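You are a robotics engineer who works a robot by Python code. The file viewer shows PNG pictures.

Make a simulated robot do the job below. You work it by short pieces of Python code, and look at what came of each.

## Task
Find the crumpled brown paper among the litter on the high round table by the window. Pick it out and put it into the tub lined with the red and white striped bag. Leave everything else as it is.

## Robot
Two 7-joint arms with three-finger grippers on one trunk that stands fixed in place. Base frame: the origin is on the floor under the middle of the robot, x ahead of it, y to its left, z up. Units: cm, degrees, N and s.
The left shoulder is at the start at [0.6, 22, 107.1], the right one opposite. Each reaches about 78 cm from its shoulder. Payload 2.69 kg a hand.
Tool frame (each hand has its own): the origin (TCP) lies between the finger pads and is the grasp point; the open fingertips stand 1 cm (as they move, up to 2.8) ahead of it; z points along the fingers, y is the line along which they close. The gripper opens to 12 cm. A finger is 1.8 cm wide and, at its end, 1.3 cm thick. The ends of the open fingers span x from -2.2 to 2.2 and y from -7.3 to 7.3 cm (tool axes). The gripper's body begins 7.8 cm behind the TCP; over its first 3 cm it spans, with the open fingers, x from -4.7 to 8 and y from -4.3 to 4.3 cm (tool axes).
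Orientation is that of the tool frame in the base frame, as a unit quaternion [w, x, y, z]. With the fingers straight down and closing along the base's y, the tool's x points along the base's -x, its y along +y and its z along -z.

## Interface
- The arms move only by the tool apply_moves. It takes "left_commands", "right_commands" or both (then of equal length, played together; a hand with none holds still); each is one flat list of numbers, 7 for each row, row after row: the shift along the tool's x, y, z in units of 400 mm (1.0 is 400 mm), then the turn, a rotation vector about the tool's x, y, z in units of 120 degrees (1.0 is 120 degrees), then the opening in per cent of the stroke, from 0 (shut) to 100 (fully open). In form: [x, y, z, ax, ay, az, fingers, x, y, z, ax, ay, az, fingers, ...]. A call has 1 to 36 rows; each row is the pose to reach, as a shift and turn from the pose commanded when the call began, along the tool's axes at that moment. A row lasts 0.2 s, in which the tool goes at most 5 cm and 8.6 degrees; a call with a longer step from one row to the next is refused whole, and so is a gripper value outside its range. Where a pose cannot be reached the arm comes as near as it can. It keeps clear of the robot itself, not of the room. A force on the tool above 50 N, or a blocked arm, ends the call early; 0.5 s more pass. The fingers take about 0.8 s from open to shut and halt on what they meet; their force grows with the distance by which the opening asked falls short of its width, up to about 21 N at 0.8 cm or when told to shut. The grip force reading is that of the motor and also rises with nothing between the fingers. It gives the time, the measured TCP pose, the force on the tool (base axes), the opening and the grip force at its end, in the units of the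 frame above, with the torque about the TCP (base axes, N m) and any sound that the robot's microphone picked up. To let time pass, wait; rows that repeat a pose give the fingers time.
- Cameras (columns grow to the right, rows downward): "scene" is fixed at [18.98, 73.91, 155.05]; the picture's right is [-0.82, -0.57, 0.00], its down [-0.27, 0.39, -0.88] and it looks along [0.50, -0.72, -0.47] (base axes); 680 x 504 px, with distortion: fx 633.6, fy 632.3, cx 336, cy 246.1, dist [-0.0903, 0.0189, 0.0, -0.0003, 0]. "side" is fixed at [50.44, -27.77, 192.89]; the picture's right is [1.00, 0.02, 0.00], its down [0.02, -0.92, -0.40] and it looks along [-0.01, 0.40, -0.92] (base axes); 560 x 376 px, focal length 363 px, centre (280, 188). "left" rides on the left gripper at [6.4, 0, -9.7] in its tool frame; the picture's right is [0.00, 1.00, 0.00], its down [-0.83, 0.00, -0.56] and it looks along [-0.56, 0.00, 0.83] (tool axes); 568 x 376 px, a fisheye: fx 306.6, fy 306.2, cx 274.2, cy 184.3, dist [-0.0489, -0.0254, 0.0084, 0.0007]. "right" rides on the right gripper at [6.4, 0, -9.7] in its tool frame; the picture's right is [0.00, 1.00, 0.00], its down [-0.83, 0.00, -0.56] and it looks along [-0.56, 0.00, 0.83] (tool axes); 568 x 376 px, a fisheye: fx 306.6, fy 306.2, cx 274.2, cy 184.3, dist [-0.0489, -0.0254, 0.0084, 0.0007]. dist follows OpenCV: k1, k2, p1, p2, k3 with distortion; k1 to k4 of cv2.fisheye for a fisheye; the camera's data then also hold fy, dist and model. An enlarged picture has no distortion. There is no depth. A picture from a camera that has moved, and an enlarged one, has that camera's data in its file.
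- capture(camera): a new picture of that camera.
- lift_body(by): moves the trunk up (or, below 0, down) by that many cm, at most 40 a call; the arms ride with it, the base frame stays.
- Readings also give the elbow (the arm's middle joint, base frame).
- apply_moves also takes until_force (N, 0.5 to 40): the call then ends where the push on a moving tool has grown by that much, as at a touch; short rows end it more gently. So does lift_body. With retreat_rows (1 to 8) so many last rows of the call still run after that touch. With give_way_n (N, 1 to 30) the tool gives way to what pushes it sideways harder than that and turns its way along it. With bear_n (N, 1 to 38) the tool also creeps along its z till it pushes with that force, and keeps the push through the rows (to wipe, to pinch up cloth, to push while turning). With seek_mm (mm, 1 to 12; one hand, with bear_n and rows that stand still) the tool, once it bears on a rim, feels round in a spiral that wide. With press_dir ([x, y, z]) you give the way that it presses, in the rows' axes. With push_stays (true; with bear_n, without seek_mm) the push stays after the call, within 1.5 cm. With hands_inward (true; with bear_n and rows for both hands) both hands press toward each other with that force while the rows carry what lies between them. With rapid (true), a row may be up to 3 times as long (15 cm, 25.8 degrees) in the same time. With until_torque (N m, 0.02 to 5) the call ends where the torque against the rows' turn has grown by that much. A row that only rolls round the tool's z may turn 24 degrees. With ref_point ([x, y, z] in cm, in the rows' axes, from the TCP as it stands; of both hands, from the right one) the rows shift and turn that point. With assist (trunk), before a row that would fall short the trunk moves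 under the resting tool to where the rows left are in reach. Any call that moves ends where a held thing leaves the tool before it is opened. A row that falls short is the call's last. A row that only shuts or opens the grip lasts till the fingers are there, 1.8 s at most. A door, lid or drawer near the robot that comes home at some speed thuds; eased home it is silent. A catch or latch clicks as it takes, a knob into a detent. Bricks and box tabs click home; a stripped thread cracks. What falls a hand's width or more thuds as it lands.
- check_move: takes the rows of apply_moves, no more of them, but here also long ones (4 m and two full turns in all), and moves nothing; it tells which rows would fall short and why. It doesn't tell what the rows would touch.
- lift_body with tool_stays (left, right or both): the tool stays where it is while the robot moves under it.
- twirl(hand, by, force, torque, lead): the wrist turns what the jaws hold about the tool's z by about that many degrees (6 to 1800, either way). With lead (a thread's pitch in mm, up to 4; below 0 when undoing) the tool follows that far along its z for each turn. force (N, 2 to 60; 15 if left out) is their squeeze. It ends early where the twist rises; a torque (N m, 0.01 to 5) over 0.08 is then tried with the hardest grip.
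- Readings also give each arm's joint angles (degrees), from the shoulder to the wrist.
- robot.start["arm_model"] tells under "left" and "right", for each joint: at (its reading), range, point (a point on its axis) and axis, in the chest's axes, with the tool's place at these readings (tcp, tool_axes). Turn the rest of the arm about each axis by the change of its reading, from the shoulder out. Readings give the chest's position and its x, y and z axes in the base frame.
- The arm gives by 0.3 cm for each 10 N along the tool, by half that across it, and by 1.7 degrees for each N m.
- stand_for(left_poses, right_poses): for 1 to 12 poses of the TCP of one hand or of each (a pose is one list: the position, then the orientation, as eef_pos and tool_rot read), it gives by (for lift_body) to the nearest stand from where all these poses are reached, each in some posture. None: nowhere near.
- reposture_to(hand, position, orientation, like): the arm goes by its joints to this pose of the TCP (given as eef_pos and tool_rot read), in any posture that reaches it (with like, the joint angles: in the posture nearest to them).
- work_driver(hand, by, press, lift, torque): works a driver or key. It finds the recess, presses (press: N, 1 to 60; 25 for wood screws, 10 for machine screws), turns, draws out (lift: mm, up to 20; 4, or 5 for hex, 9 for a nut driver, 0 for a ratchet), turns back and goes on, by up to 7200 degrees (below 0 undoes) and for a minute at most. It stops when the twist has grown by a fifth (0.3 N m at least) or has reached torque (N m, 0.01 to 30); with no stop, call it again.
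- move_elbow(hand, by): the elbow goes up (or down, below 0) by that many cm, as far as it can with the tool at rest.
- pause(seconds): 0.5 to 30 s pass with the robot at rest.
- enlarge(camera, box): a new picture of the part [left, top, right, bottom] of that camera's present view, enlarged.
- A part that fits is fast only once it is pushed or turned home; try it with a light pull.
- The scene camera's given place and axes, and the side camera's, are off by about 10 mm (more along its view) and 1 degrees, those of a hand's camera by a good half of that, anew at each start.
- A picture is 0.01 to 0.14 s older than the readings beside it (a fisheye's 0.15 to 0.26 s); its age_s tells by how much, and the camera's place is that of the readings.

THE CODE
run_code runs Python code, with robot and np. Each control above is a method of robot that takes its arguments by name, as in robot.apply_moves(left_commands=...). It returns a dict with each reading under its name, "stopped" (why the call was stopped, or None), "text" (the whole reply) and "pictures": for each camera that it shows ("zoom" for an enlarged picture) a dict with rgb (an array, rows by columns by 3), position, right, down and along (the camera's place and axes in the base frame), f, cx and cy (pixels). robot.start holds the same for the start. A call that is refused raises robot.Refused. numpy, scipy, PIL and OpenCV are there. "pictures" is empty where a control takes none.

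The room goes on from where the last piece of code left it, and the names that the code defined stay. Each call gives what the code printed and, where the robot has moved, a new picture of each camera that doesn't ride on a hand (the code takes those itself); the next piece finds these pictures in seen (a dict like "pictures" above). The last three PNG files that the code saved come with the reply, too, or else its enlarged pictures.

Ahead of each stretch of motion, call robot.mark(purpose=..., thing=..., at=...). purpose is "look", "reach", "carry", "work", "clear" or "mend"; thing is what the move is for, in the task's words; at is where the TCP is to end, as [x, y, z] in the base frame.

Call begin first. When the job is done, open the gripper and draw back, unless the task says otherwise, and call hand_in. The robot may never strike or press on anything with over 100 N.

Request:
begin()

```text
The code runs in /workdir/runs/start0.
time_s: 0.0
left_eef_pos: [25.59, 11.77, 123.48]
left_tool_rot: [0.0, 0.0, 1.0, 0.0]
left_force: [0.1, 0.0, -0.1]
left_moment: [-0.03, 0.01, 0.0]
left_grip_width: 12.0
left_grasp_force: 0.1
left_joint angles: [164.3, 24.2, 76.4, 78.8, -32.7, -114.8, 60.7]
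left_elbow: [12.79, 31.32, 131.8]
right_eef_pos: [26.88, -8.13, 123.44]
right_tool_rot: [0.0, 0.0, 1.0, 0.001]
right_force: [-0.2, -0.1, 0.2]
right_moment: [0.04, -0.03, 0.02]
right_grip_width: 12.01
right_grasp_force: 0.1
right_joint angles: [163.5, 16.9, 74.7, 72.6, -31.7, -113.1, 59.6]
right_elbow: [13.61, -27.76, 132.69]
trunk travel left (down, up): [-43.2, 0.5]
chest position: [-1.26, -0.03, 107.35]
chest axes: [[0.9881, -0.0002, -0.1536], [0.0002, 1.0, 0.0], [0.1536, 0.0, 0.9881]]
at 0 s; pictures: scene, side
```

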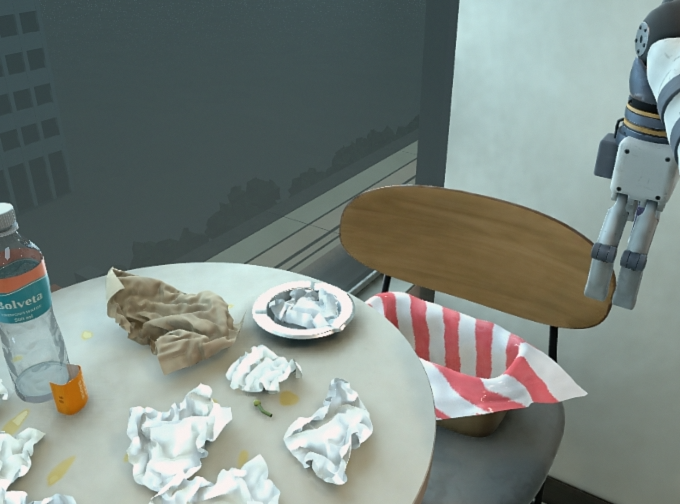

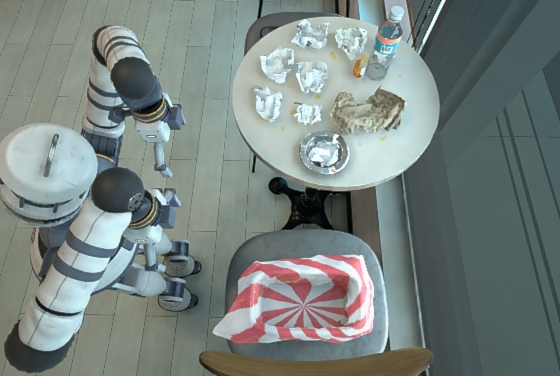

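```python
print(robot.start.keys())
for k,p in robot.start['pictures'].items():
    print(k,{a:b for a,b in p.items() if a!='rgb'})
print(robot.start['arm_model'])
z1=robot.enlarge(camera='scene',box=[80,230,280,390])
z2=robot.enlarge(camera='side',box=[310,60,430,160])
print(z1['text']);
for z in (z1,z2):
  for k,p in z['pictures'].items():
    print(k,{a:b for a,b in p.items() if a!='rgb'},p['rgb'].shape)
```

```text
dict_keys(['stopped', 'text', 'time_s', 'left_eef_pos', 'left_tool_rot', 'left_force', 'left_moment', 'left_grip_width', 'left_grasp_force', 'left_joint angles', 'left_elbow', 'right_eef_pos', 'right_tool_rot', 'right_force', 'right_moment', 'right_grip_width', 'right_grasp_force', 'right_joint angles', 'right_elbow', 'trunk travel left (down, up)', 'chest position', 'chest axes', 'pictures', 'arm_model'])
scene {'position': array([ 18.98,  73.91, 155.05]), 'right': array([-0.8238, -0.5669,  0.    ]), 'down': array([-0.2692,  0.3912, -0.88  ]), 'along': array([ 0.4989, -0.7249, -0.4749]), 'f': 633.6, 'cx': 336.0, 'cy': 246.1, 'fy': 632.3, 'dist': array([-0.0903,  0.0189,  0.    , -0.0003,  0.    ]), 'model': 'radial', 'age_s': 0.023}
right {'position': array([ 20.54,  -8.16, 132.97]), 'right': array([-4.1e-03,  1.0e+00, -2.0e-04]), 'down': array([0.8315, 0.0035, 0.5556]), 'along': array([ 0.5556,  0.0022, -0.8315]), 'f': 306.6, 'cx': 274.2, 'cy': 184.3, 'fy': 306.2, 'dist': array([-0.0489, -0.0254,  0.0084,  0.0007]), 'model': 'fisheye', 'age_s': 0.193}
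left {'position': array([ 19.19,  11.74, 133.07]), 'right': array([ 0.005 ,  1.    , -0.0016]), 'down': array([ 0.8305, -0.0033,  0.5569]), 'along': array([ 0.5569, -0.0042, -0.8306]), 'f': 306.6, 'cx': 274.2, 'cy': 184.3, 'fy': 306.2, 'dist': array([-0.0489, -0.0254,  0.0084,  0.0007]), 'model': 'fisheye', 'age_s': 0.21}
side {'position': array([ 50.44, -27.77, 192.89]), 'right': array([0.9998, 0.0176, 0.    ]), 'down': array([ 0.0162, -0.9164, -0.4   ]), 'along': array([-0.0071,  0.3999, -0.9165]), 'f': 363.1, 'cx': 280.0, 'cy': 188.0, 'age_s': 0.039}
{'left': {'at': [164.32, 24.17, 76.45, 78.84, -32.74, -114.81, 60.7], 'range': [[-66.0, 170.0], [-23.0, 147.0], [-147.0, 147.0], [2.0, 144.0], [-164.0, 164.0], [-115.0, 115.0], [-172.0, 172.0]], 'point': [[2.0, 15.42, 0.0], [2.0, 22.02, 0.0], [4.16, 25.6, 7.67], [10.13, 31.43, 26.48], [13.85, 26.25, 32.91], [20.7, 11.79, 41.75], [21.55, 11.79, 36.32]], 'axis': [[0.0, -1.0, 0.0], [-0.9628, 0.0, 0.2703], [-0.2466, -0.4094, -0.8784], [0.91, 0.2138, -0.3551], [-0.3746, 0.7909, -0.4838], [-0.8614, -0.4899, -0.1339], [-0.1541, 0.0008, 0.9881]], 'slides': [False, False, False, False, False, False, False], 'tcp': [24.09, 11.78, 19.98], 'tool_axes': [[-0.9881, -0.0007, -0.1541], [-0.0005, 1.0, -0.0009], [0.1541, -0.0008, -0.9881]]}, 'right': {'at': [163.48, 16.92, 74.7, 72.59, -31.67, -113.1, 59.6], 'range': [[-66.0, 170.0], [-23.0, 147.0], [-147.0, 147.0], [2.0, 144.0], [-164.0, 164.0], [-115.0, 115.0], [-172.0, 172.0]], 'point': [[2.0, -15.42, 0.0], [2.0, -22.02, 0.0], [4.38, -24.57, 8.01], [10.87, -27.88, 27.26], [14.75, -22.63, 33.53], [22.04, -8.13, 41.93], [22.89, -8.12, 36.49]], 'axis': [[0.0, -1.0, 0.0], [0.9587, 0.0, -0.2844], [0.2721, -0.291, 0.9172], [-0.9029, 0.2524, 0.3479], [0.3989, 0.7934, 0.4597], [0.8525, -0.5056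, 0.1329], [0.1542, 0.0003, -0.988]], 'slides': [False, False, False, False, False, False, False], 'tcp': [25.44, -8.12, 20.15], 'tool_axes': [[-0.988, -0.0005, -0.1542], [-0.0006, 1.0, 0.0002], [0.1542, 0.0003, -0.988]]}}
3.10 times; it has an f, cx and cy of its own
zoom {'position': array([ 18.98,  73.91, 155.05]), 'right': array([-0.8238, -0.5669,  0.    ]), 'down': array([-0.2692,  0.3912, -0.88  ]), 'along': array([ 0.4989, -0.7249, -0.4749]), 'f': 1965.7, 'cx': 831.6, 'cy': 50.7, 'age_s': 0.023} (507, 680, 3)
zoom {'position': array([ 50.44, -27.77, 192.89]), 'right': array([0.9998, 0.0176, 0.    ]), 'down': array([ 0.0162, -0.9164, -0.4   ]), 'along': array([-0.0071,  0.3999, -0.9165]), 'f': 1365.4, 'cx': -58.4, 'cy': 481.3, 'age_s': 0.039} (376, 560, 3)
at 0 s; pictures: 002_zoom.png, 003_zoom.png
```

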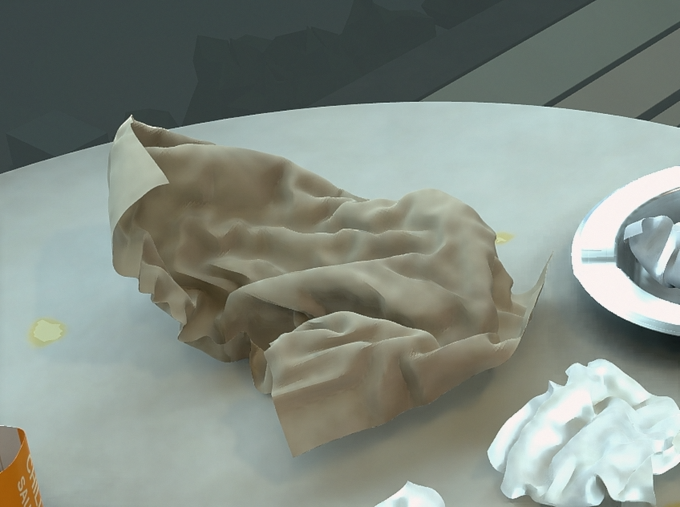

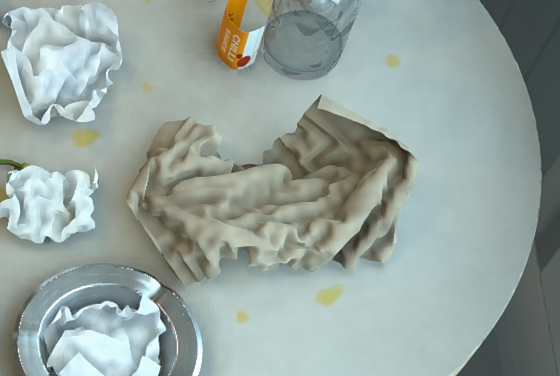

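```python
import cv2
from PIL import Image
from scipy.spatial.transform import Rotation as Rot
def ray(p,u,v):
    K=np.array([[p['f'],0,p['cx']],[0,p.get('fy',p['f']),p['cy']],[0,0,1.]])
    pt=np.array([[[u,v]]],float)
    if p.get('model')=='fisheye': n=cv2.fisheye.undistortPoints(pt,K,np.array(p['dist'],float).reshape(4,1))[0,0]
    elif 'dist' in p: n=cv2.undistortPoints(pt,K,np.array(p['dist'],float))[0,0]
    else: n=np.array([(u-p['cx'])/p['f'],(v-p['cy'])/p['f']])
    d=n[0]*np.array(p['right'])+n[1]*np.array(p['down'])+np.array(p['along'])
    return np.array(p['position'],float),d/np.linalg.norm(d)
def proj(p,X):
    X=np.atleast_2d(X)-np.array(p['position'])
    c=np.stack([X@p['right'],X@p['down'],X@p['along']],1)
    K=np.array([[p['f'],0,p['cx']],[0,p.get('fy',p['f']),p['cy']],[0,0,1.]])
    if p.get('model')=='fisheye': return cv2.fisheye.projectPoints(c[None],np.zeros(3),np.zeros(3),K,np.array(p['dist'],float))[0][0]
    return cv2.projectPoints(c,np.zeros(3),np.zeros(3),K,np.array(p.get('dist',np.zeros(5)),float))[0][:,0]
def onz(p,u,v,z):
    o,d=ray(p,u,v); return o+d*(z-o[2])/d[2]
def tri(*rs):
    A=np.zeros((3,3));b=np.zeros(3)
    for o,d in rs:
        M=np.eye(3)-np.outer(d,d);A+=M;b+=M@o
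    X=np.linalg.solve(A,b)
    return X.round(2),[round(float(np.linalg.norm(np.cross(X-o,d))),2) for o,d in rs]
Z1=z1['pictures']['zoom'];Z2=z2['pictures']['zoom']
print('stainA',tri(ray(Z1,46,331),ray(Z2,393,61)))
print('stainB?',tri(ray(Z1,502,238),ray(Z2,242,316)),tri(ray(Z1,502,238),ray(Z2,329,295)))
print('tip',tri(ray(Z1,131,116),ray(Z2,418,160)))
print('tip2',tri(ray(Z1,168,182),ray(Z2,321,96)))
print('corner',tri(ray(Z1,552,252),ray(Z2,186,287)))
S=robot.start['pictures']
for k in ('left','right'):
    Image.fromarray(S[k]['rgb']).resize((1136,752),Image.LANCZOS).save(k+'.png')
```

```text
stainA (array([ 81.04,  41.1 , 110.75]), [2.54, 2.54])
stainB? (array([ 71.32,  23.11, 107.15]), [0.06, 0.06]) (array([ 74.95,  22.92, 107.35]), [2.86, 2.86])
tip (array([ 83.05,  32.15, 113.74]), [0.09, 0.09])
tip2 (array([ 75.92,  36.07, 115.28]), [0.25, 0.25])
corner (array([ 67.08,  24.46, 108.8 ]), [0.06, 0.06])
at 0 s; pictures: left.png, right.png
```

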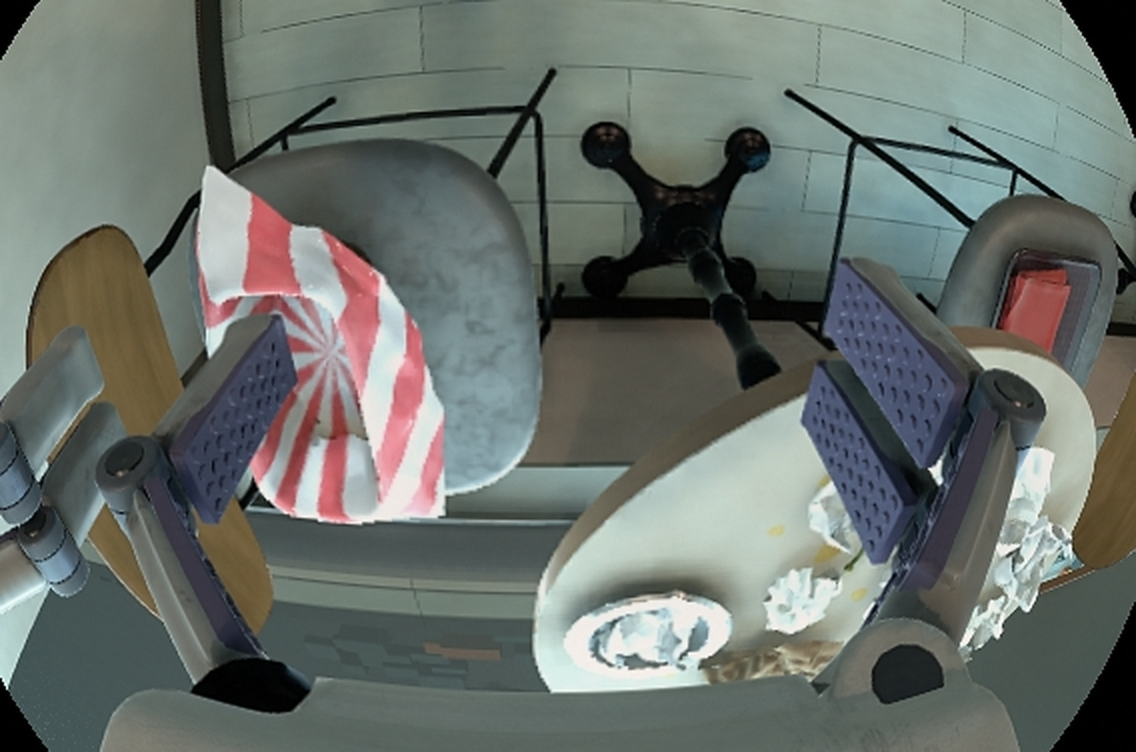

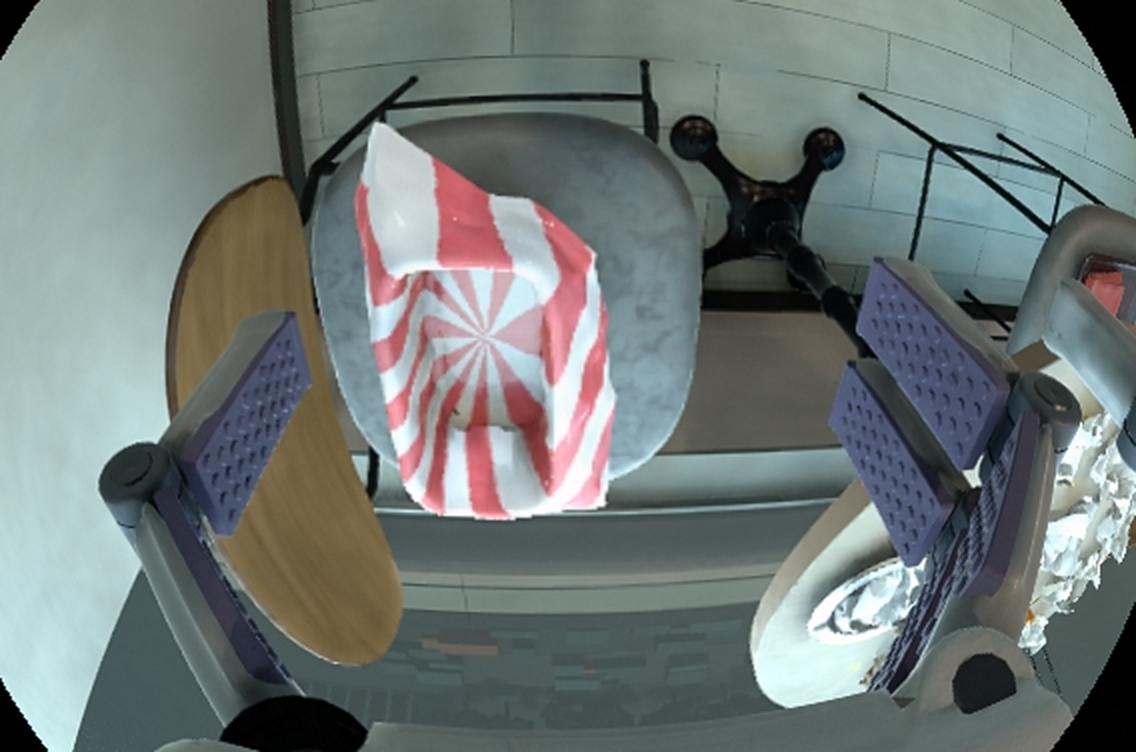

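```python
z3=robot.enlarge(camera='scene',box=[340,260,610,460]);Z3=z3['pictures']['zoom']
z4=robot.enlarge(camera='side',box=[200,235,400,370]);Z4=z4['pictures']['zoom']
z5=robot.enlarge(camera='side',box=[220,0,460,200]);Z5=z5['pictures']['zoom']
```

```text
at 0 s; pictures: 004_zoom.png, 005_zoom.png, 006_zoom.png
```

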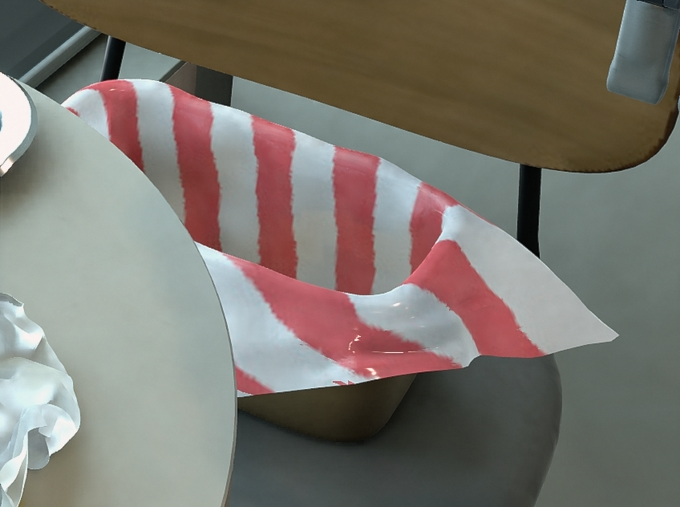

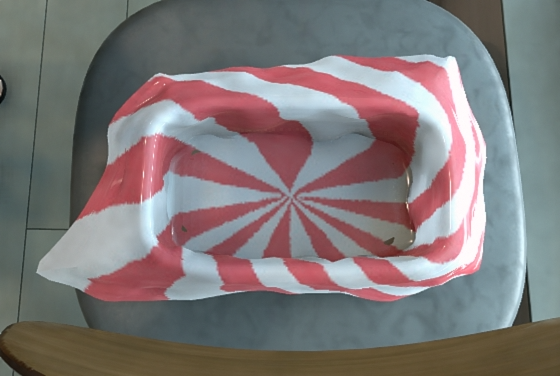

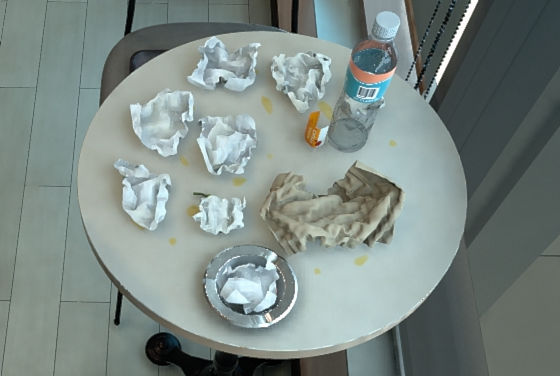

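```python
L=S['left'];R=S['right'];SC=S['scene'];SD=S['side']
print('star',tri(ray(Z4,291,197),ray(R,241.2,168.7),ray(L,164.7,175.7)))
print('bagtip',tri(ray(Z4,37,271),ray(Z3,619,336),ray(R,189,61.3),ray(L,104,82.8)))
print('bagtip',tri(ray(Z4,37,271),ray(Z3,619,336)),tri(ray(R,189,61.3),ray(L,104,82.8)))
print('stain sm',tri(ray(Z5,173,241),ray(L,388,265)))
print('stain big',tri(ray(Z5,193,210),ray(SC,288,398)))
print('stain A',tri(ray(Z5,393,143),ray(SC,87,335)),tri(ray(Z2,393,61),ray(Z1,46,331)))
for z in (105,106,107,108):
    print(z,onz(Z1,46,331,z),onz(Z2,393,61,z),onz(Z1,502,238,z),onz(Z2,242,316,z))
# table circle from each camera
pts={'side':(Z5,[(78,180),(100,262),(160,327),(280,357),(400,322),(454,255),(467,195),(440,118),(250,30),(130,73)]),
     'scene':(SC,[(60,288),(150,266),(220,262),(300,274),(380,316),(420,363),(435,420),(430,470)]),
     'left':(L,[(535/2,640/2),(560/2,560/2),(650/2,465/2),(760/2,408/2),(1093/2,440/2),(1050/2,362/2),(1075/2,535/2)])}
for k,(p,uv) in pts.items():
  for z in (104,105,106,107,108,109):
    P=np.array([onz(p,u,v,z)[:2] for u,v in uv])
    s=np.linalg.lstsq(np.c_[2*P,np.ones(len(P))],(P**2).sum(1),rcond=None)[0]
    r=np.sqrt(s[2]+s[0]**2+s[1]**2)
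    print(k,z,s[:2].round(1),r.round(1),np.std(np.linalg.norm(P-s[:2],axis=1)).round(2))
```

```text
star (array([ 57.74, -15.82,  71.25]), [0.2, 0.3, 0.22])
bagtip (array([ 30.52, -24.14,  77.11]), [0.15, 0.06, 0.27, 0.4])
bagtip (array([ 30.45, -24.26,  77.06]), [0.03, 0.03]) (array([ 30.55, -23.96,  77.33]), [0.32, 0.32])
stain sm (array([ 50.3 ,  27.53, 107.03]), [0.26, 0.26])
stain big (array([ 53.32,  33.19, 107.39]), [0.08, 0.08])
stain A (array([ 81.02,  41.1 , 110.77]), [2.58, 2.58]) (array([ 81.04,  41.1 , 110.75]), [2.54, 2.54])
105 [ 84.81603069  37.01733969 105.        ] [ 85.71761019  48.42549505 105.        ] [ 73.74438963  20.83061993 105.        ] [ 71.79336432  24.34334532 105.        ]
106 [ 83.50062548  37.75445578 106.        ] [ 85.31622653  47.55855348 106.        ] [ 72.65019603  21.891147   106.        ] [ 71.55040876  23.75040704 106.        ]
107 [ 82.18522027  38.49157187 107.        ] [ 84.91484286  46.6916119  107.        ] [ 71.55600243  22.95167408 107.        ] [ 71.3074532   23.15746876 107.        ]
108 [ 80.86981507  39.22868796 108.        ] [ 84.5134592   45.82467033 108.        ] [ 70.46180883  24.01220115 108.        ] [ 71.06449764  22.56453048 108.        ]
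side 104 [65.6 42.5] 31.4 0.45
side 105 [65.4 41.8] 31.1 0.45
side 106 [65.2 41. ] 30.7 0.44
side 107 [65.1 40.2] 30.4 0.44
side 108 [64.9 39.4] 30.0 0.43
side 109 [64.7 38.6] 29.7 0.43
scene 104 [68.4 39.2] 32.5 0.13
scene 105 [67.5 39.9] 31.8 0.12
scene 106 [66.5 40.6] 31.2 0.12
scene 107 [65.5 41.3] 30.6 0.12
scene 108 [64.6 41.9] 29.9 0.12
scene 109 [63.6 42.6] 29.3 0.11
left 104 [70.7 43.3] 34.1 0.79
left 105 [69.  42.2] 32.9 0.76
left 106 [67.2 41.1] 31.7 0.73
left 107 [65.4 40. ] 30.5 0.71
left 108 [63.7 39. ] 29.4 0.68
left 109 [61.9 37.9] 28.2 0.65
at 0 s; pictures: none, as the robot has not moved
```

```python
def q2R(q): return Rot.from_quat([q[1],q[2],q[3],q[0]])
def R2q(r):
    q=r.as_quat(); return [float(q[3]),float(q[0]),float(q[1]),float(q[2])]
R0=q2R([0,0,1,0])
def ori(tilt,yaw=0,roll=0):
    # fingers down, tilted forward by tilt, yawed about base z
    return Rot.from_euler('z',yaw,degrees=True)*Rot.from_euler('y',-tilt,degrees=True)*R0*Rot.from_euler('z',roll,degrees=True)
print(ori(45).as_matrix().round(2))
for x in (68,73):
  for t in (0,20,30,40,50,60,70):
    for roll in (0,180):
        r=robot.stand_for(left_poses=[[x,30,109.5]+R2q(ori(t,0,roll))])
        print(x,t,roll,r['text'])
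```

```text
[[-0.71  0.    0.71]
 [ 0.    1.    0.  ]
 [-0.71  0.   -0.71]]
68 0 0 by: None
68 0 180 by: None
68 20 0 by: None
68 20 180 by: None
68 30 0 by: None
68 30 180 by: None
68 40 0 by: None
68 40 180 by: None
68 50 0 by: None
68 50 180 by: None
68 60 0 by: 0.0
68 60 180 by: 0.0
68 70 0 by: -10.0
68 70 180 by: -10.0
73 0 0 by: None
73 0 180 by: None
73 20 0 by: None
73 20 180 by: None
73 30 0 by: None
73 30 180 by: None
73 40 0 by: None
73 40 180 by: None
73 50 0 by: None
73 50 180 by: None
73 60 0 by: None
73 60 180 by: None
73 70 0 by: -10.0
73 70 180 by: -10.0
at 0 s; pictures: scene, side
```

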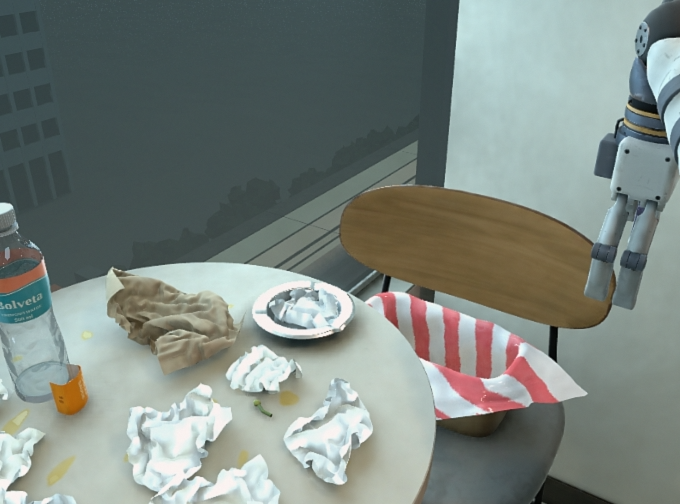

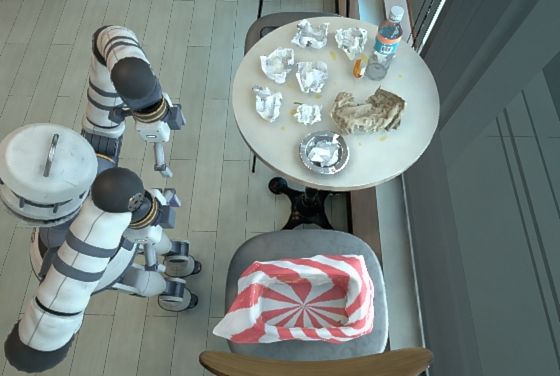

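```python
A=robot.enlarge(camera='scene',box=[95,255,255,380])['pictures']['zoom']
B=robot.enlarge(camera='side',box=[322,80,416,143])['pictures']['zoom']
A2=robot.enlarge(camera='scene',box=[190,265,400,420])['pictures']['zoom']
B2=robot.enlarge(camera='side',box=[245,80,385,180])['pictures']['zoom']
Image.fromarray(A['rgb']).resize((1360,1014),Image.LANCZOS).save('A.png')
Image.fromarray(B['rgb']).resize((1120,752),Image.LANCZOS).save('B.png')
print(A['rgb'].shape,B['rgb'].shape)
```

```text
(507, 680, 3) (376, 560, 3)
at 0 s; pictures: A.png, B.png
```

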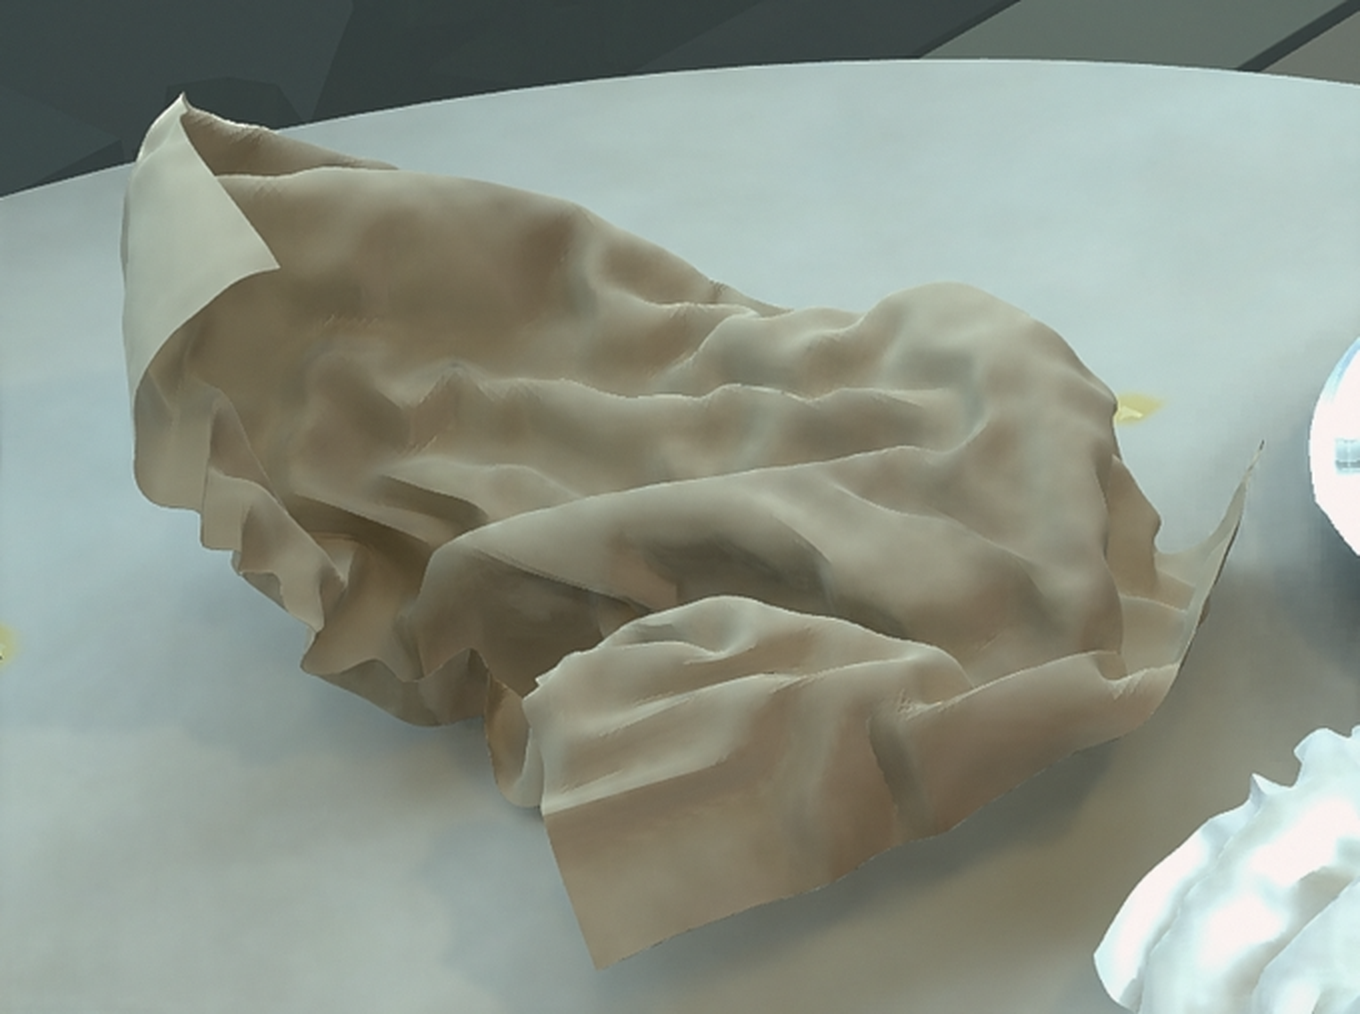

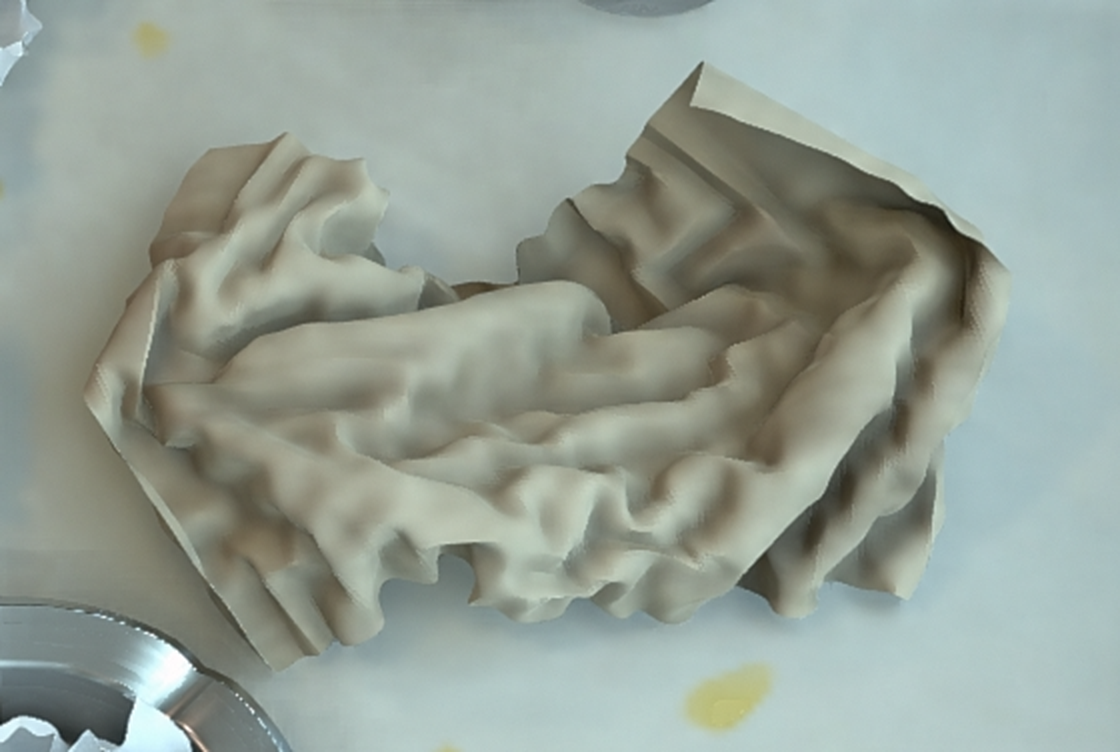

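```python
def t2(a,b): return tri(ray(A,a[0]/2,a[1]/2),ray(B,b[0]/2,b[1]/2))
for n,a,b in [('near lobe corner low',(598,968),(210,150)),('near lobe fold',(545,812),(286,133)),('lobe2',(525,700),(362,160)),('lobe3',(538,682),(388,192)),
 ('ridge end',(440,548),(575,283)),('far low corner',(303,667),(520,245)),('far low corner b',(303,667),(570,200)),('far b',(318,630),(570,200)),('far tip',(183,94),(1008,272)),('flap',(279,266),(692,105)),
 ('corner',(1263,440),(277,670)),('hump',(945,285),(480,505)),('hump2',(735,315),(550,480)),('lobe top',(725,597),(300,235)),('kink',(900,705),(168,262)),('near',(1110,680),(100,375)),('near2',(1178,665),(88,400)),('bump',(585,215),(750,465))]:
    print(n,t2(a,b))
for b in [(88,400),(277,670),(380,630),(440,560),(475,600),(530,622),(670,622),(800,615),(905,598),(450,290),(520,280),(385,260)]:
    print(b,[onz(B,b[0]/2,b[1]/2,z)[:2].round(1) for z in (107.2,109,111)])
Image.fromarray(A2['rgb']).resize((1360,1014),Image.LANCZOS).save('A2.png')
Image.fromarray(B2['rgb']).resize((1120,752),Image.LANCZOS).save('B2.png')
C=robot.enlarge(camera='left',box=[330,255,450,355])['pictures']['zoom']
Image.fromarray(C['rgb']).resize((1136,752),Image.LANCZOS).save('C.png')
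```

```text
near lobe corner low (array([ 66.37,  39.22, 108.48]), [0.04, 0.04])
near lobe fold (array([ 67.91,  38.52, 110.07]), [0.06, 0.06])
lobe2 (array([ 69.54,  37.35, 110.61]), [0.07, 0.07])
lobe3 (array([ 70.15,  36.67, 110.27]), [0.04, 0.04])
ridge end (array([ 74.58,  34.7 , 109.66]), [0.15, 0.15])
far low corner (array([ 74.22,  37.08, 108.65]), [0.79, 0.79])
far low corner b (array([ 74.73,  37.44, 109.08]), [0.04, 0.04])
far b (array([ 74.63,  37.09, 109.58]), [0.08, 0.08])
far tip (array([ 83.03,  32.09, 113.74]), [0.11, 0.11])
flap (array([ 76.04,  35.66, 114.82]), [0.07, 0.07])
corner (array([ 67.09,  24.42, 108.88]), [0.01, 0.01])
hump (array([ 71.28,  27.02, 111.71]), [0.02, 0.02])
hump2 (array([ 73.64,  28.74, 110.87]), [0.6, 0.6])
lobe top (array([ 67.93,  34.67, 111.42]), [0.22, 0.22])
kink (array([ 64.91,  34.37, 110.63]), [0.12, 0.12])
near (array([ 63.36,  31.65, 110.03]), [0.17, 0.17])
near2 (array([ 62.93,  30.84, 110.06]), [0.03, 0.03])
bump (array([ 77.69,  28.57, 111.43]), [0.26, 0.26])
(88, 400) [array([63.3, 32.8]), array([63.1, 31.6]), array([62.8, 30.2])]
(277, 670) [array([67.4, 25.5]), array([67.1, 24.3]), array([66.7, 23.1])]
(380, 630) [array([69.9, 26.6]), array([69.4, 25.4]), array([69. , 24.2])]
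(440, 560) [array([71.4, 28.5]), array([70.9, 27.3]), array([70.4, 26. ])]
(475, 600) [array([72.1, 27.4]), array([71.7, 26.3]), array([71.2, 25. ])]
(530, 622) [array([73.3, 26.9]), array([72.9, 25.7]), array([72.3, 24.4])]
(670, 622) [array([76.6, 26.9]), array([76. , 25.8]), array([75.4, 24.5])]
(800, 615) [array([79.6, 27.2]), array([79., 26.]), array([78.3, 24.7])]
(905, 598) [array([82.1, 27.7]), array([81.4, 26.5]), array([80.7, 25.2])]
(450, 290) [array([72.1, 36.2]), array([71.7, 34.8]), array([71.2, 33.3])]
(520, 280) [array([73.8, 36.5]), array([73.4, 35.1]), array([72.8, 33.6])]
(385, 260) [array([70.6, 37. ]), array([70.2, 35.7]), array([69.7, 34.1])]
at 0 s; pictures: A2.png, B2.png, C.png
```

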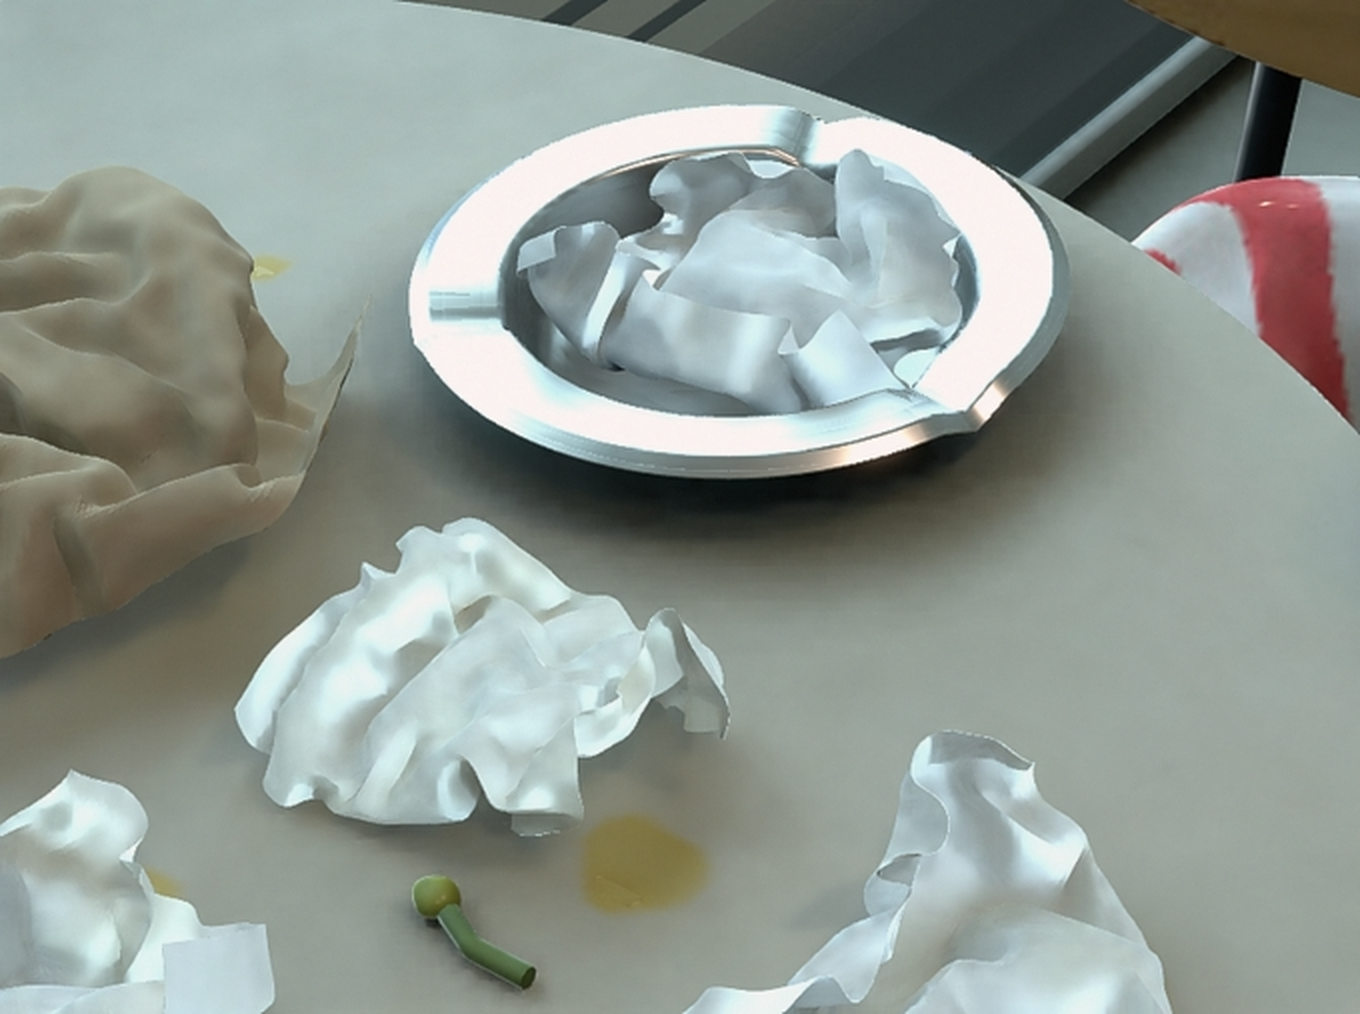

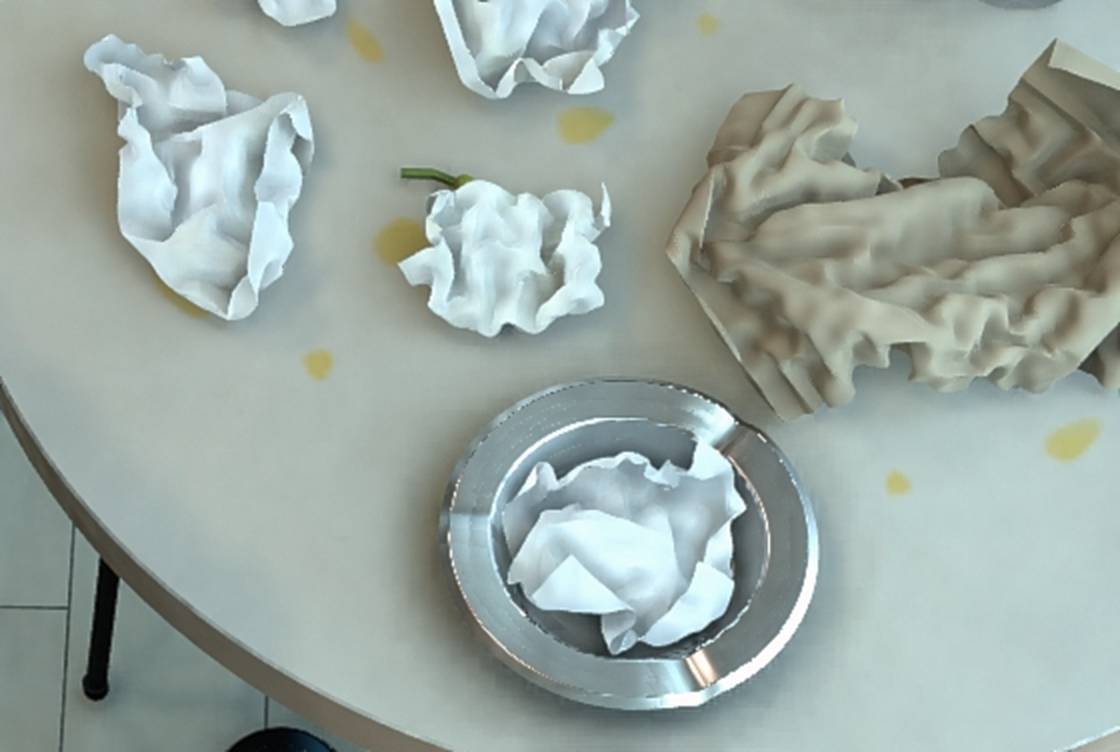

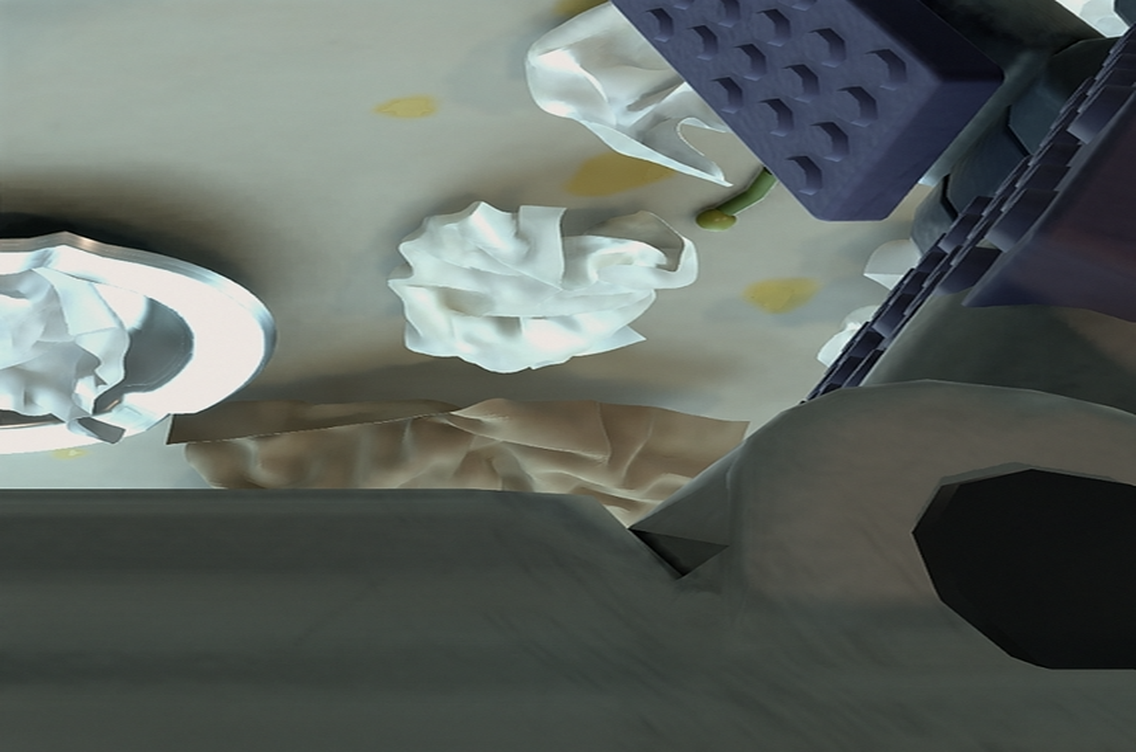

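```python
from scipy.optimize import least_squares
st=robot.start
def chestT(r): return np.array(r['chest position']),np.array(r['chest axes']).T
def fk(q,side='left',ch=None):
    m=st['arm_model'][side]; cp,cR=ch or chestT(st)
    Rm=np.eye(3);t=np.zeros(3);pts=[]
    for i in range(7):
        p=np.array(m['point'][i]);a=np.array(m['axis'][i]);a=a/np.linalg.norm(a)
        pts.append(cp+cR@(Rm@p+t))
        Ri=Rot.from_rotvec(a*np.radians(q[i]-m['at'][i])).as_matrix()
        t=t+Rm@(p-Ri@p);Rm=Rm@Ri
    return cp+cR@(Rm@np.array(m['tcp'])+t),cR@Rm@np.array(m['tool_axes']).T,np.array(pts)
print([a.round(2) for a in fk(st['left_joint angles'])])
def row(p0,r0,p,r,g):
    return list(r0.inv().apply(np.array(p,float)-p0)/40)+list((r0.inv()*r).as_rotvec(degrees=True)/120)+[g]
P0=np.array(st['left_eef_pos']);Q0=q2R(st['left_tool_rot'])
for x,t in ((72,55),(72,60),(73,60),(70,50),(72,65)):
  for roll in (0,179,-179):
    try:
        r=robot.check_move(left_commands=[float(v) for v in row(P0,Q0,[x,30.5,109.5],ori(t,6,roll),100)])
        print(x,t,roll,r['text'])
    except robot.Refused as e: print(e)
```

```text
[array([ 25.63,  11.76, 123.39]), array([[-1., -0., -0.],
       [-0.,  1., -0.],
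       [ 0., -0., -1.]]), array([[  0.72,  15.39, 107.04],
       [  0.72,  21.99, 107.04],
       [  4.04,  25.57, 114.29],
       [ 12.83,  31.41, 131.95],
       [ 17.5 ,  26.24, 137.73],
       [ 25.65,  11.8 , 145.42],
       [ 25.65,  11.79, 139.93]])]
72 55 0 every row is in reach
72 55 179 every row is in reach
72 55 -179 every row is in reach
72 60 0 every row is in reach
72 60 179 every row is in reach
72 60 -179 every row is in reach
73 60 0 every row is in reach
73 60 179 every row is in reach
73 60 -179 every row is in reach
70 50 0 every row is in reach
70 50 179 every row is in reach
70 50 -179 every row is in reach
72 65 0 every row is in reach
72 65 179 every row is in reach
72 65 -179 every row is in reach
at 0 s; pictures: scene, side
```

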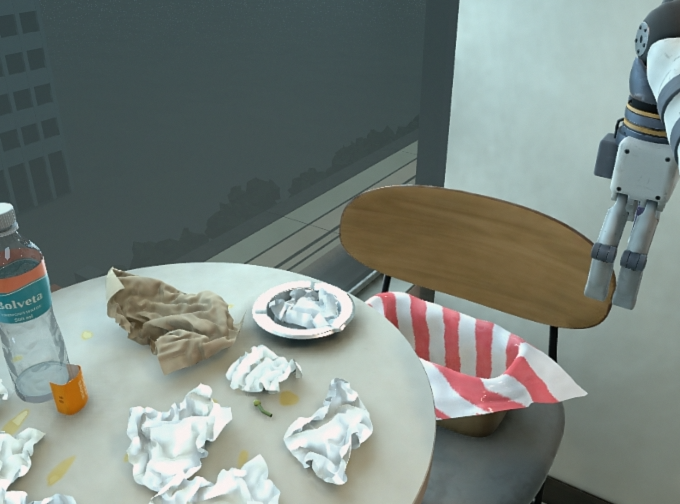

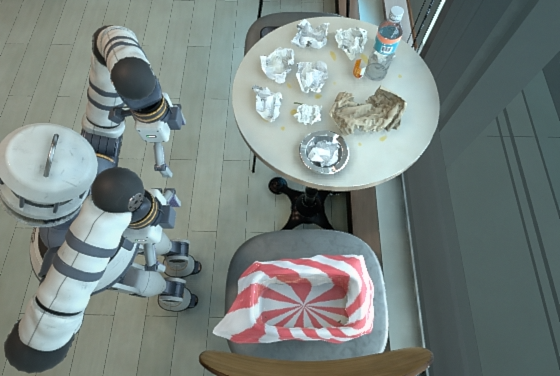

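```python
SH=np.array([0.72,21.99,107.04])
def wd(p,r): return np.linalg.norm(np.array(p)-22.03*r.as_matrix()[:,2]-SH)
for t in (35,45,50,55):
  for x in np.arange(64,80,1.0):
    r=robot.check_move(left_commands=[float(v) for v in row(P0,Q0,[x,30.5,109.5],ori(t,6,179),100)])
    if 'every row' not in r['text']:
        print(t,x,wd([x,30.5,109.5],ori(t,6,179)).round(2),r['text']);break
for p,t,yw in (([57,-16,92],40,-30),([57,-16,92],55,-30),([57,-16,92],55,-10),([57,-16,92],55,0),([57,-16,85],55,-10),([57,-16,80],45,-10),([57,-16,78],40,-10),([57,-16,78],55,-10)):
    r=robot.check_move(left_commands=[float(v) for v in row(P0,Q0,p,ori(t,yw,179),100)])
    print(p,t,yw,wd(p,ori(t,yw,179)).round(1),r['text'])
```

```text
35 66.0 57.02 left hand would fall short: row 1 (row 1: joint 7 at its end (1 is at the shoulder); short by 0.8 cm and 3.0 degrees; the last pose is in reach with the trunk moved by -5.0 cm; with assist the robot looks for a place from which the rows are in reach)
45 70.0 57.15 left hand would fall short: row 1 (row 1: joint 7 at its end (1 is at the shoulder); short by 1.0 cm and 3.0 degrees; the last pose is in reach with the trunk moved by -5.0 cm; with assist the robot looks for a place from which the rows are in reach)
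50 72.0 57.37 left hand would fall short: row 1 (row 1: the arm is stretched; short by 1.3 cm and 4.0 degrees; the last pose is in reach with the trunk moved by -5.0 cm; with assist the robot looks for a place from which the rows are in reach)
55 73.0 56.78 left hand would fall short: row 1 (row 1: joint 7 at its end (1 is at the shoulder); short by 0.5 cm and 2.0 degrees; the last pose is in reach with the trunk moved by -5.0 cm; with assist the robot looks for a place from which the rows are in reach)
[57, -16, 92] 40 -30 53.8 left hand would fall short: row 1 (row 1: the arm would meet the robot's body; short by 5.8 cm and 16.0 degrees; another posture of the arm reaches the last pose; with assist the robot looks for a place from which the rows are in reach)
[57, -16, 92] 55 -30 50.0 left hand would fall short: row 1 (row 1: the arm would meet the robot's body; short by 4.8 cm and 14.0 degrees; another posture of the arm reaches the last pose; with assist the robot looks for a place from which the rows are in reach)
[57, -16, 92] 55 -10 52.0 left hand would fall short: row 1 (row 1: joint 2 at its end (1 is at the shoulder); short by 10.6 cm and 35.0 degrees; another posture of the arm reaches the last pose; with assist the robot looks for a place from which the rows are in reach)
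[57, -16, 92] 55 0 54.0 left hand would fall short: row 1 (row 1: the arm would meet the other arm; short by 41.5 cm and 141.0 degrees; another posture of the arm reaches the last pose; with assist the robot looks for a place from which the rows are in reach)
[57, -16, 85] 55 -10 52.8 left hand would fall short: row 1 (row 1: the arm would meet the robot's body; short by 13.2 cm and 40.0 degrees; another posture of the arm reaches the last pose; with assist the robot looks for a place from which the rows are in reach)
[57, -16, 80] 45 -10 55.2 left hand would fall short: row 1 (row 1: the arm would meet the robot's body; short by 15.3 cm and 43.0 degrees; another posture of the arm reaches the last pose; with assist the robot looks for a place from which the rows are in reach)
[57, -16, 78] 40 -10 56.6 left hand would fall short: row 1 (row 1: the arm would meet the robot's body; short by 16.4 cm and 46.0 degrees; the last pose is in reach with the trunk moved by -10.0 cm; with assist the robot looks for a place from which the rows are in reach)
[57, -16, 78] 55 -10 54.5 left hand would fall short: row 1 (row 1: the arm would meet the robot's body; short by 15.7 cm and 44.0 degrees; another posture of the arm reaches the last pose; with assist the robot looks for a place from which the rows are in reach)
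at 0 s; pictures: scene, side
```

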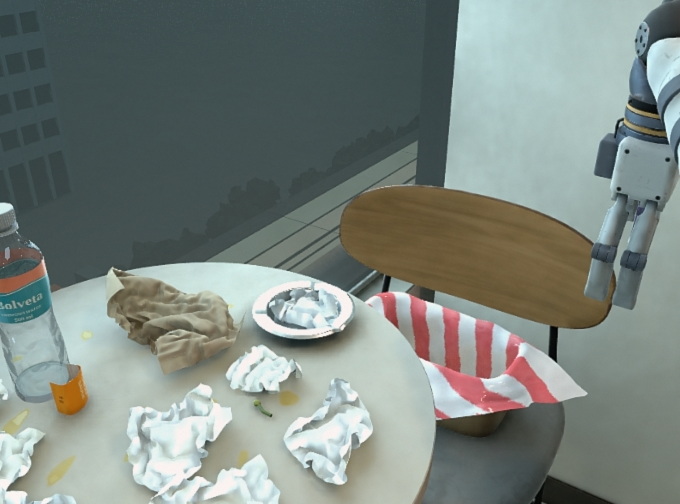

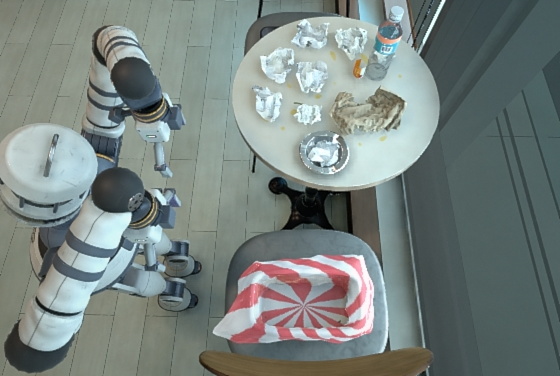

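```python
import re,time
t0=time.time()
for t in (0,20,35,45,55,75):
  out=[]
  for x in np.arange(48,92,1.0):
    w=np.array([x,30.5,109.5])-22.03*ori(t,6,0).as_matrix()[:,2]
    if np.linalg.norm(w-SH)<56.3: continue
    r=robot.check_move(left_commands=[float(v) for v in row(P0,Q0,[x,30.5,109.5],ori(t,6,0),100)])
    m=re.search(r'trunk moved by (-?[\d.]+)',r['text'])
    out.append((float(x),w[[0,2]].round(1).tolist(),m.group(1) if m else ('ok' if 'every' in r['text'] else None)))
    if out[-1][2] is None: break
  print(t,out)
print(time.time()-t0)
```

```text
0 [(51.0, [51.0, 131.5], '-5.0'), (52.0, [52.0, 131.5], None)]
20 [(59.0, [51.5, 130.2], 'ok'), (60.0, [52.5, 130.2], None)]
35 [(66.0, [53.4, 127.5], '-5.0'), (67.0, [54.4, 127.5], None)]
45 [(70.0, [54.5, 125.1], '-5.0'), (71.0, [55.5, 125.1], None)]
55 [(73.0, [55.1, 122.1], '-5.0'), (74.0, [56.1, 122.1], '-5.0'), (75.0, [57.1, 122.1], None)]
75 [(78.0, [56.8, 115.2], '-5.0'), (79.0, [57.8, 115.2], '-5.0'), (80.0, [58.8, 115.2], None)]
3.620159387588501
at 0 s; pictures: scene, side
```

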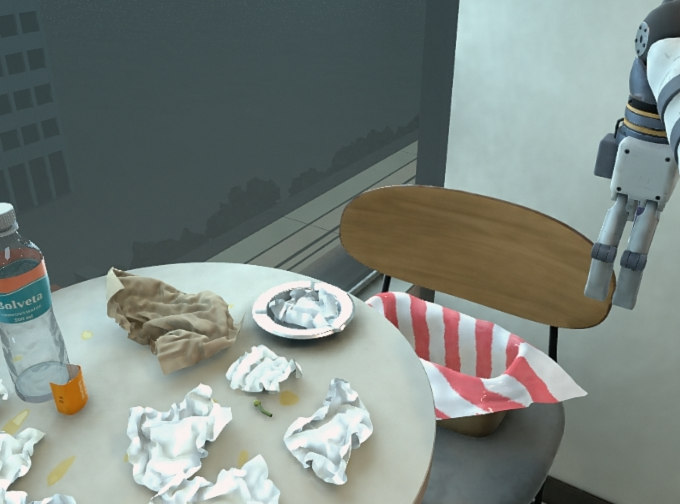

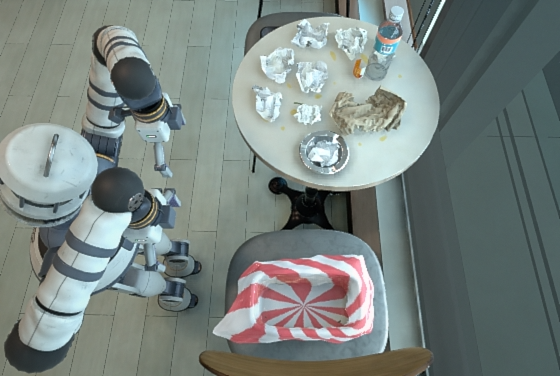

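```python
D=robot.enlarge(camera='right',box=[150,90,340,275])['pictures']['zoom']
E=robot.enlarge(camera='side',box=[225,240,395,355])['pictures']['zoom']
Image.fromarray(D['rgb']).resize((1136,752),Image.LANCZOS).save('D.png')
Image.fromarray(E['rgb']).resize((1120,752),Image.LANCZOS).save('E.png')
Image.fromarray(Z3['rgb']).resize((1360,1014),Image.LANCZOS).save('Z3.png')
for uv in [(178,145),(408,145),(412,245),(178,245),(290,134),(290,256)]:
    print(uv,[onz(Z4,*uv,z).round(1) for z in (71.25,83)])
```

```text
(178, 145) [array([ 44.7, -10.1,  71.2]), array([ 45.2, -11.8,  83. ])]
(408, 145) [array([71.7, -9.6, 71.2]), array([ 69.6, -11.4,  83. ])]
(412, 245) [array([ 71.5, -20.6,  71.2]), array([ 69.5, -21.3,  83. ])]
(178, 245) [array([ 45.1, -21.1,  71.2]), array([ 45.6, -21.7,  83. ])]
(290, 134) [array([57.8, -8.6, 71.2]), array([ 57.1, -10.4,  83. ])]
(290, 256) [array([ 57.7, -22. ,  71.2]), array([ 57. , -22.6,  83. ])]
at 0 s; pictures: D.png, E.png, Z3.png
```

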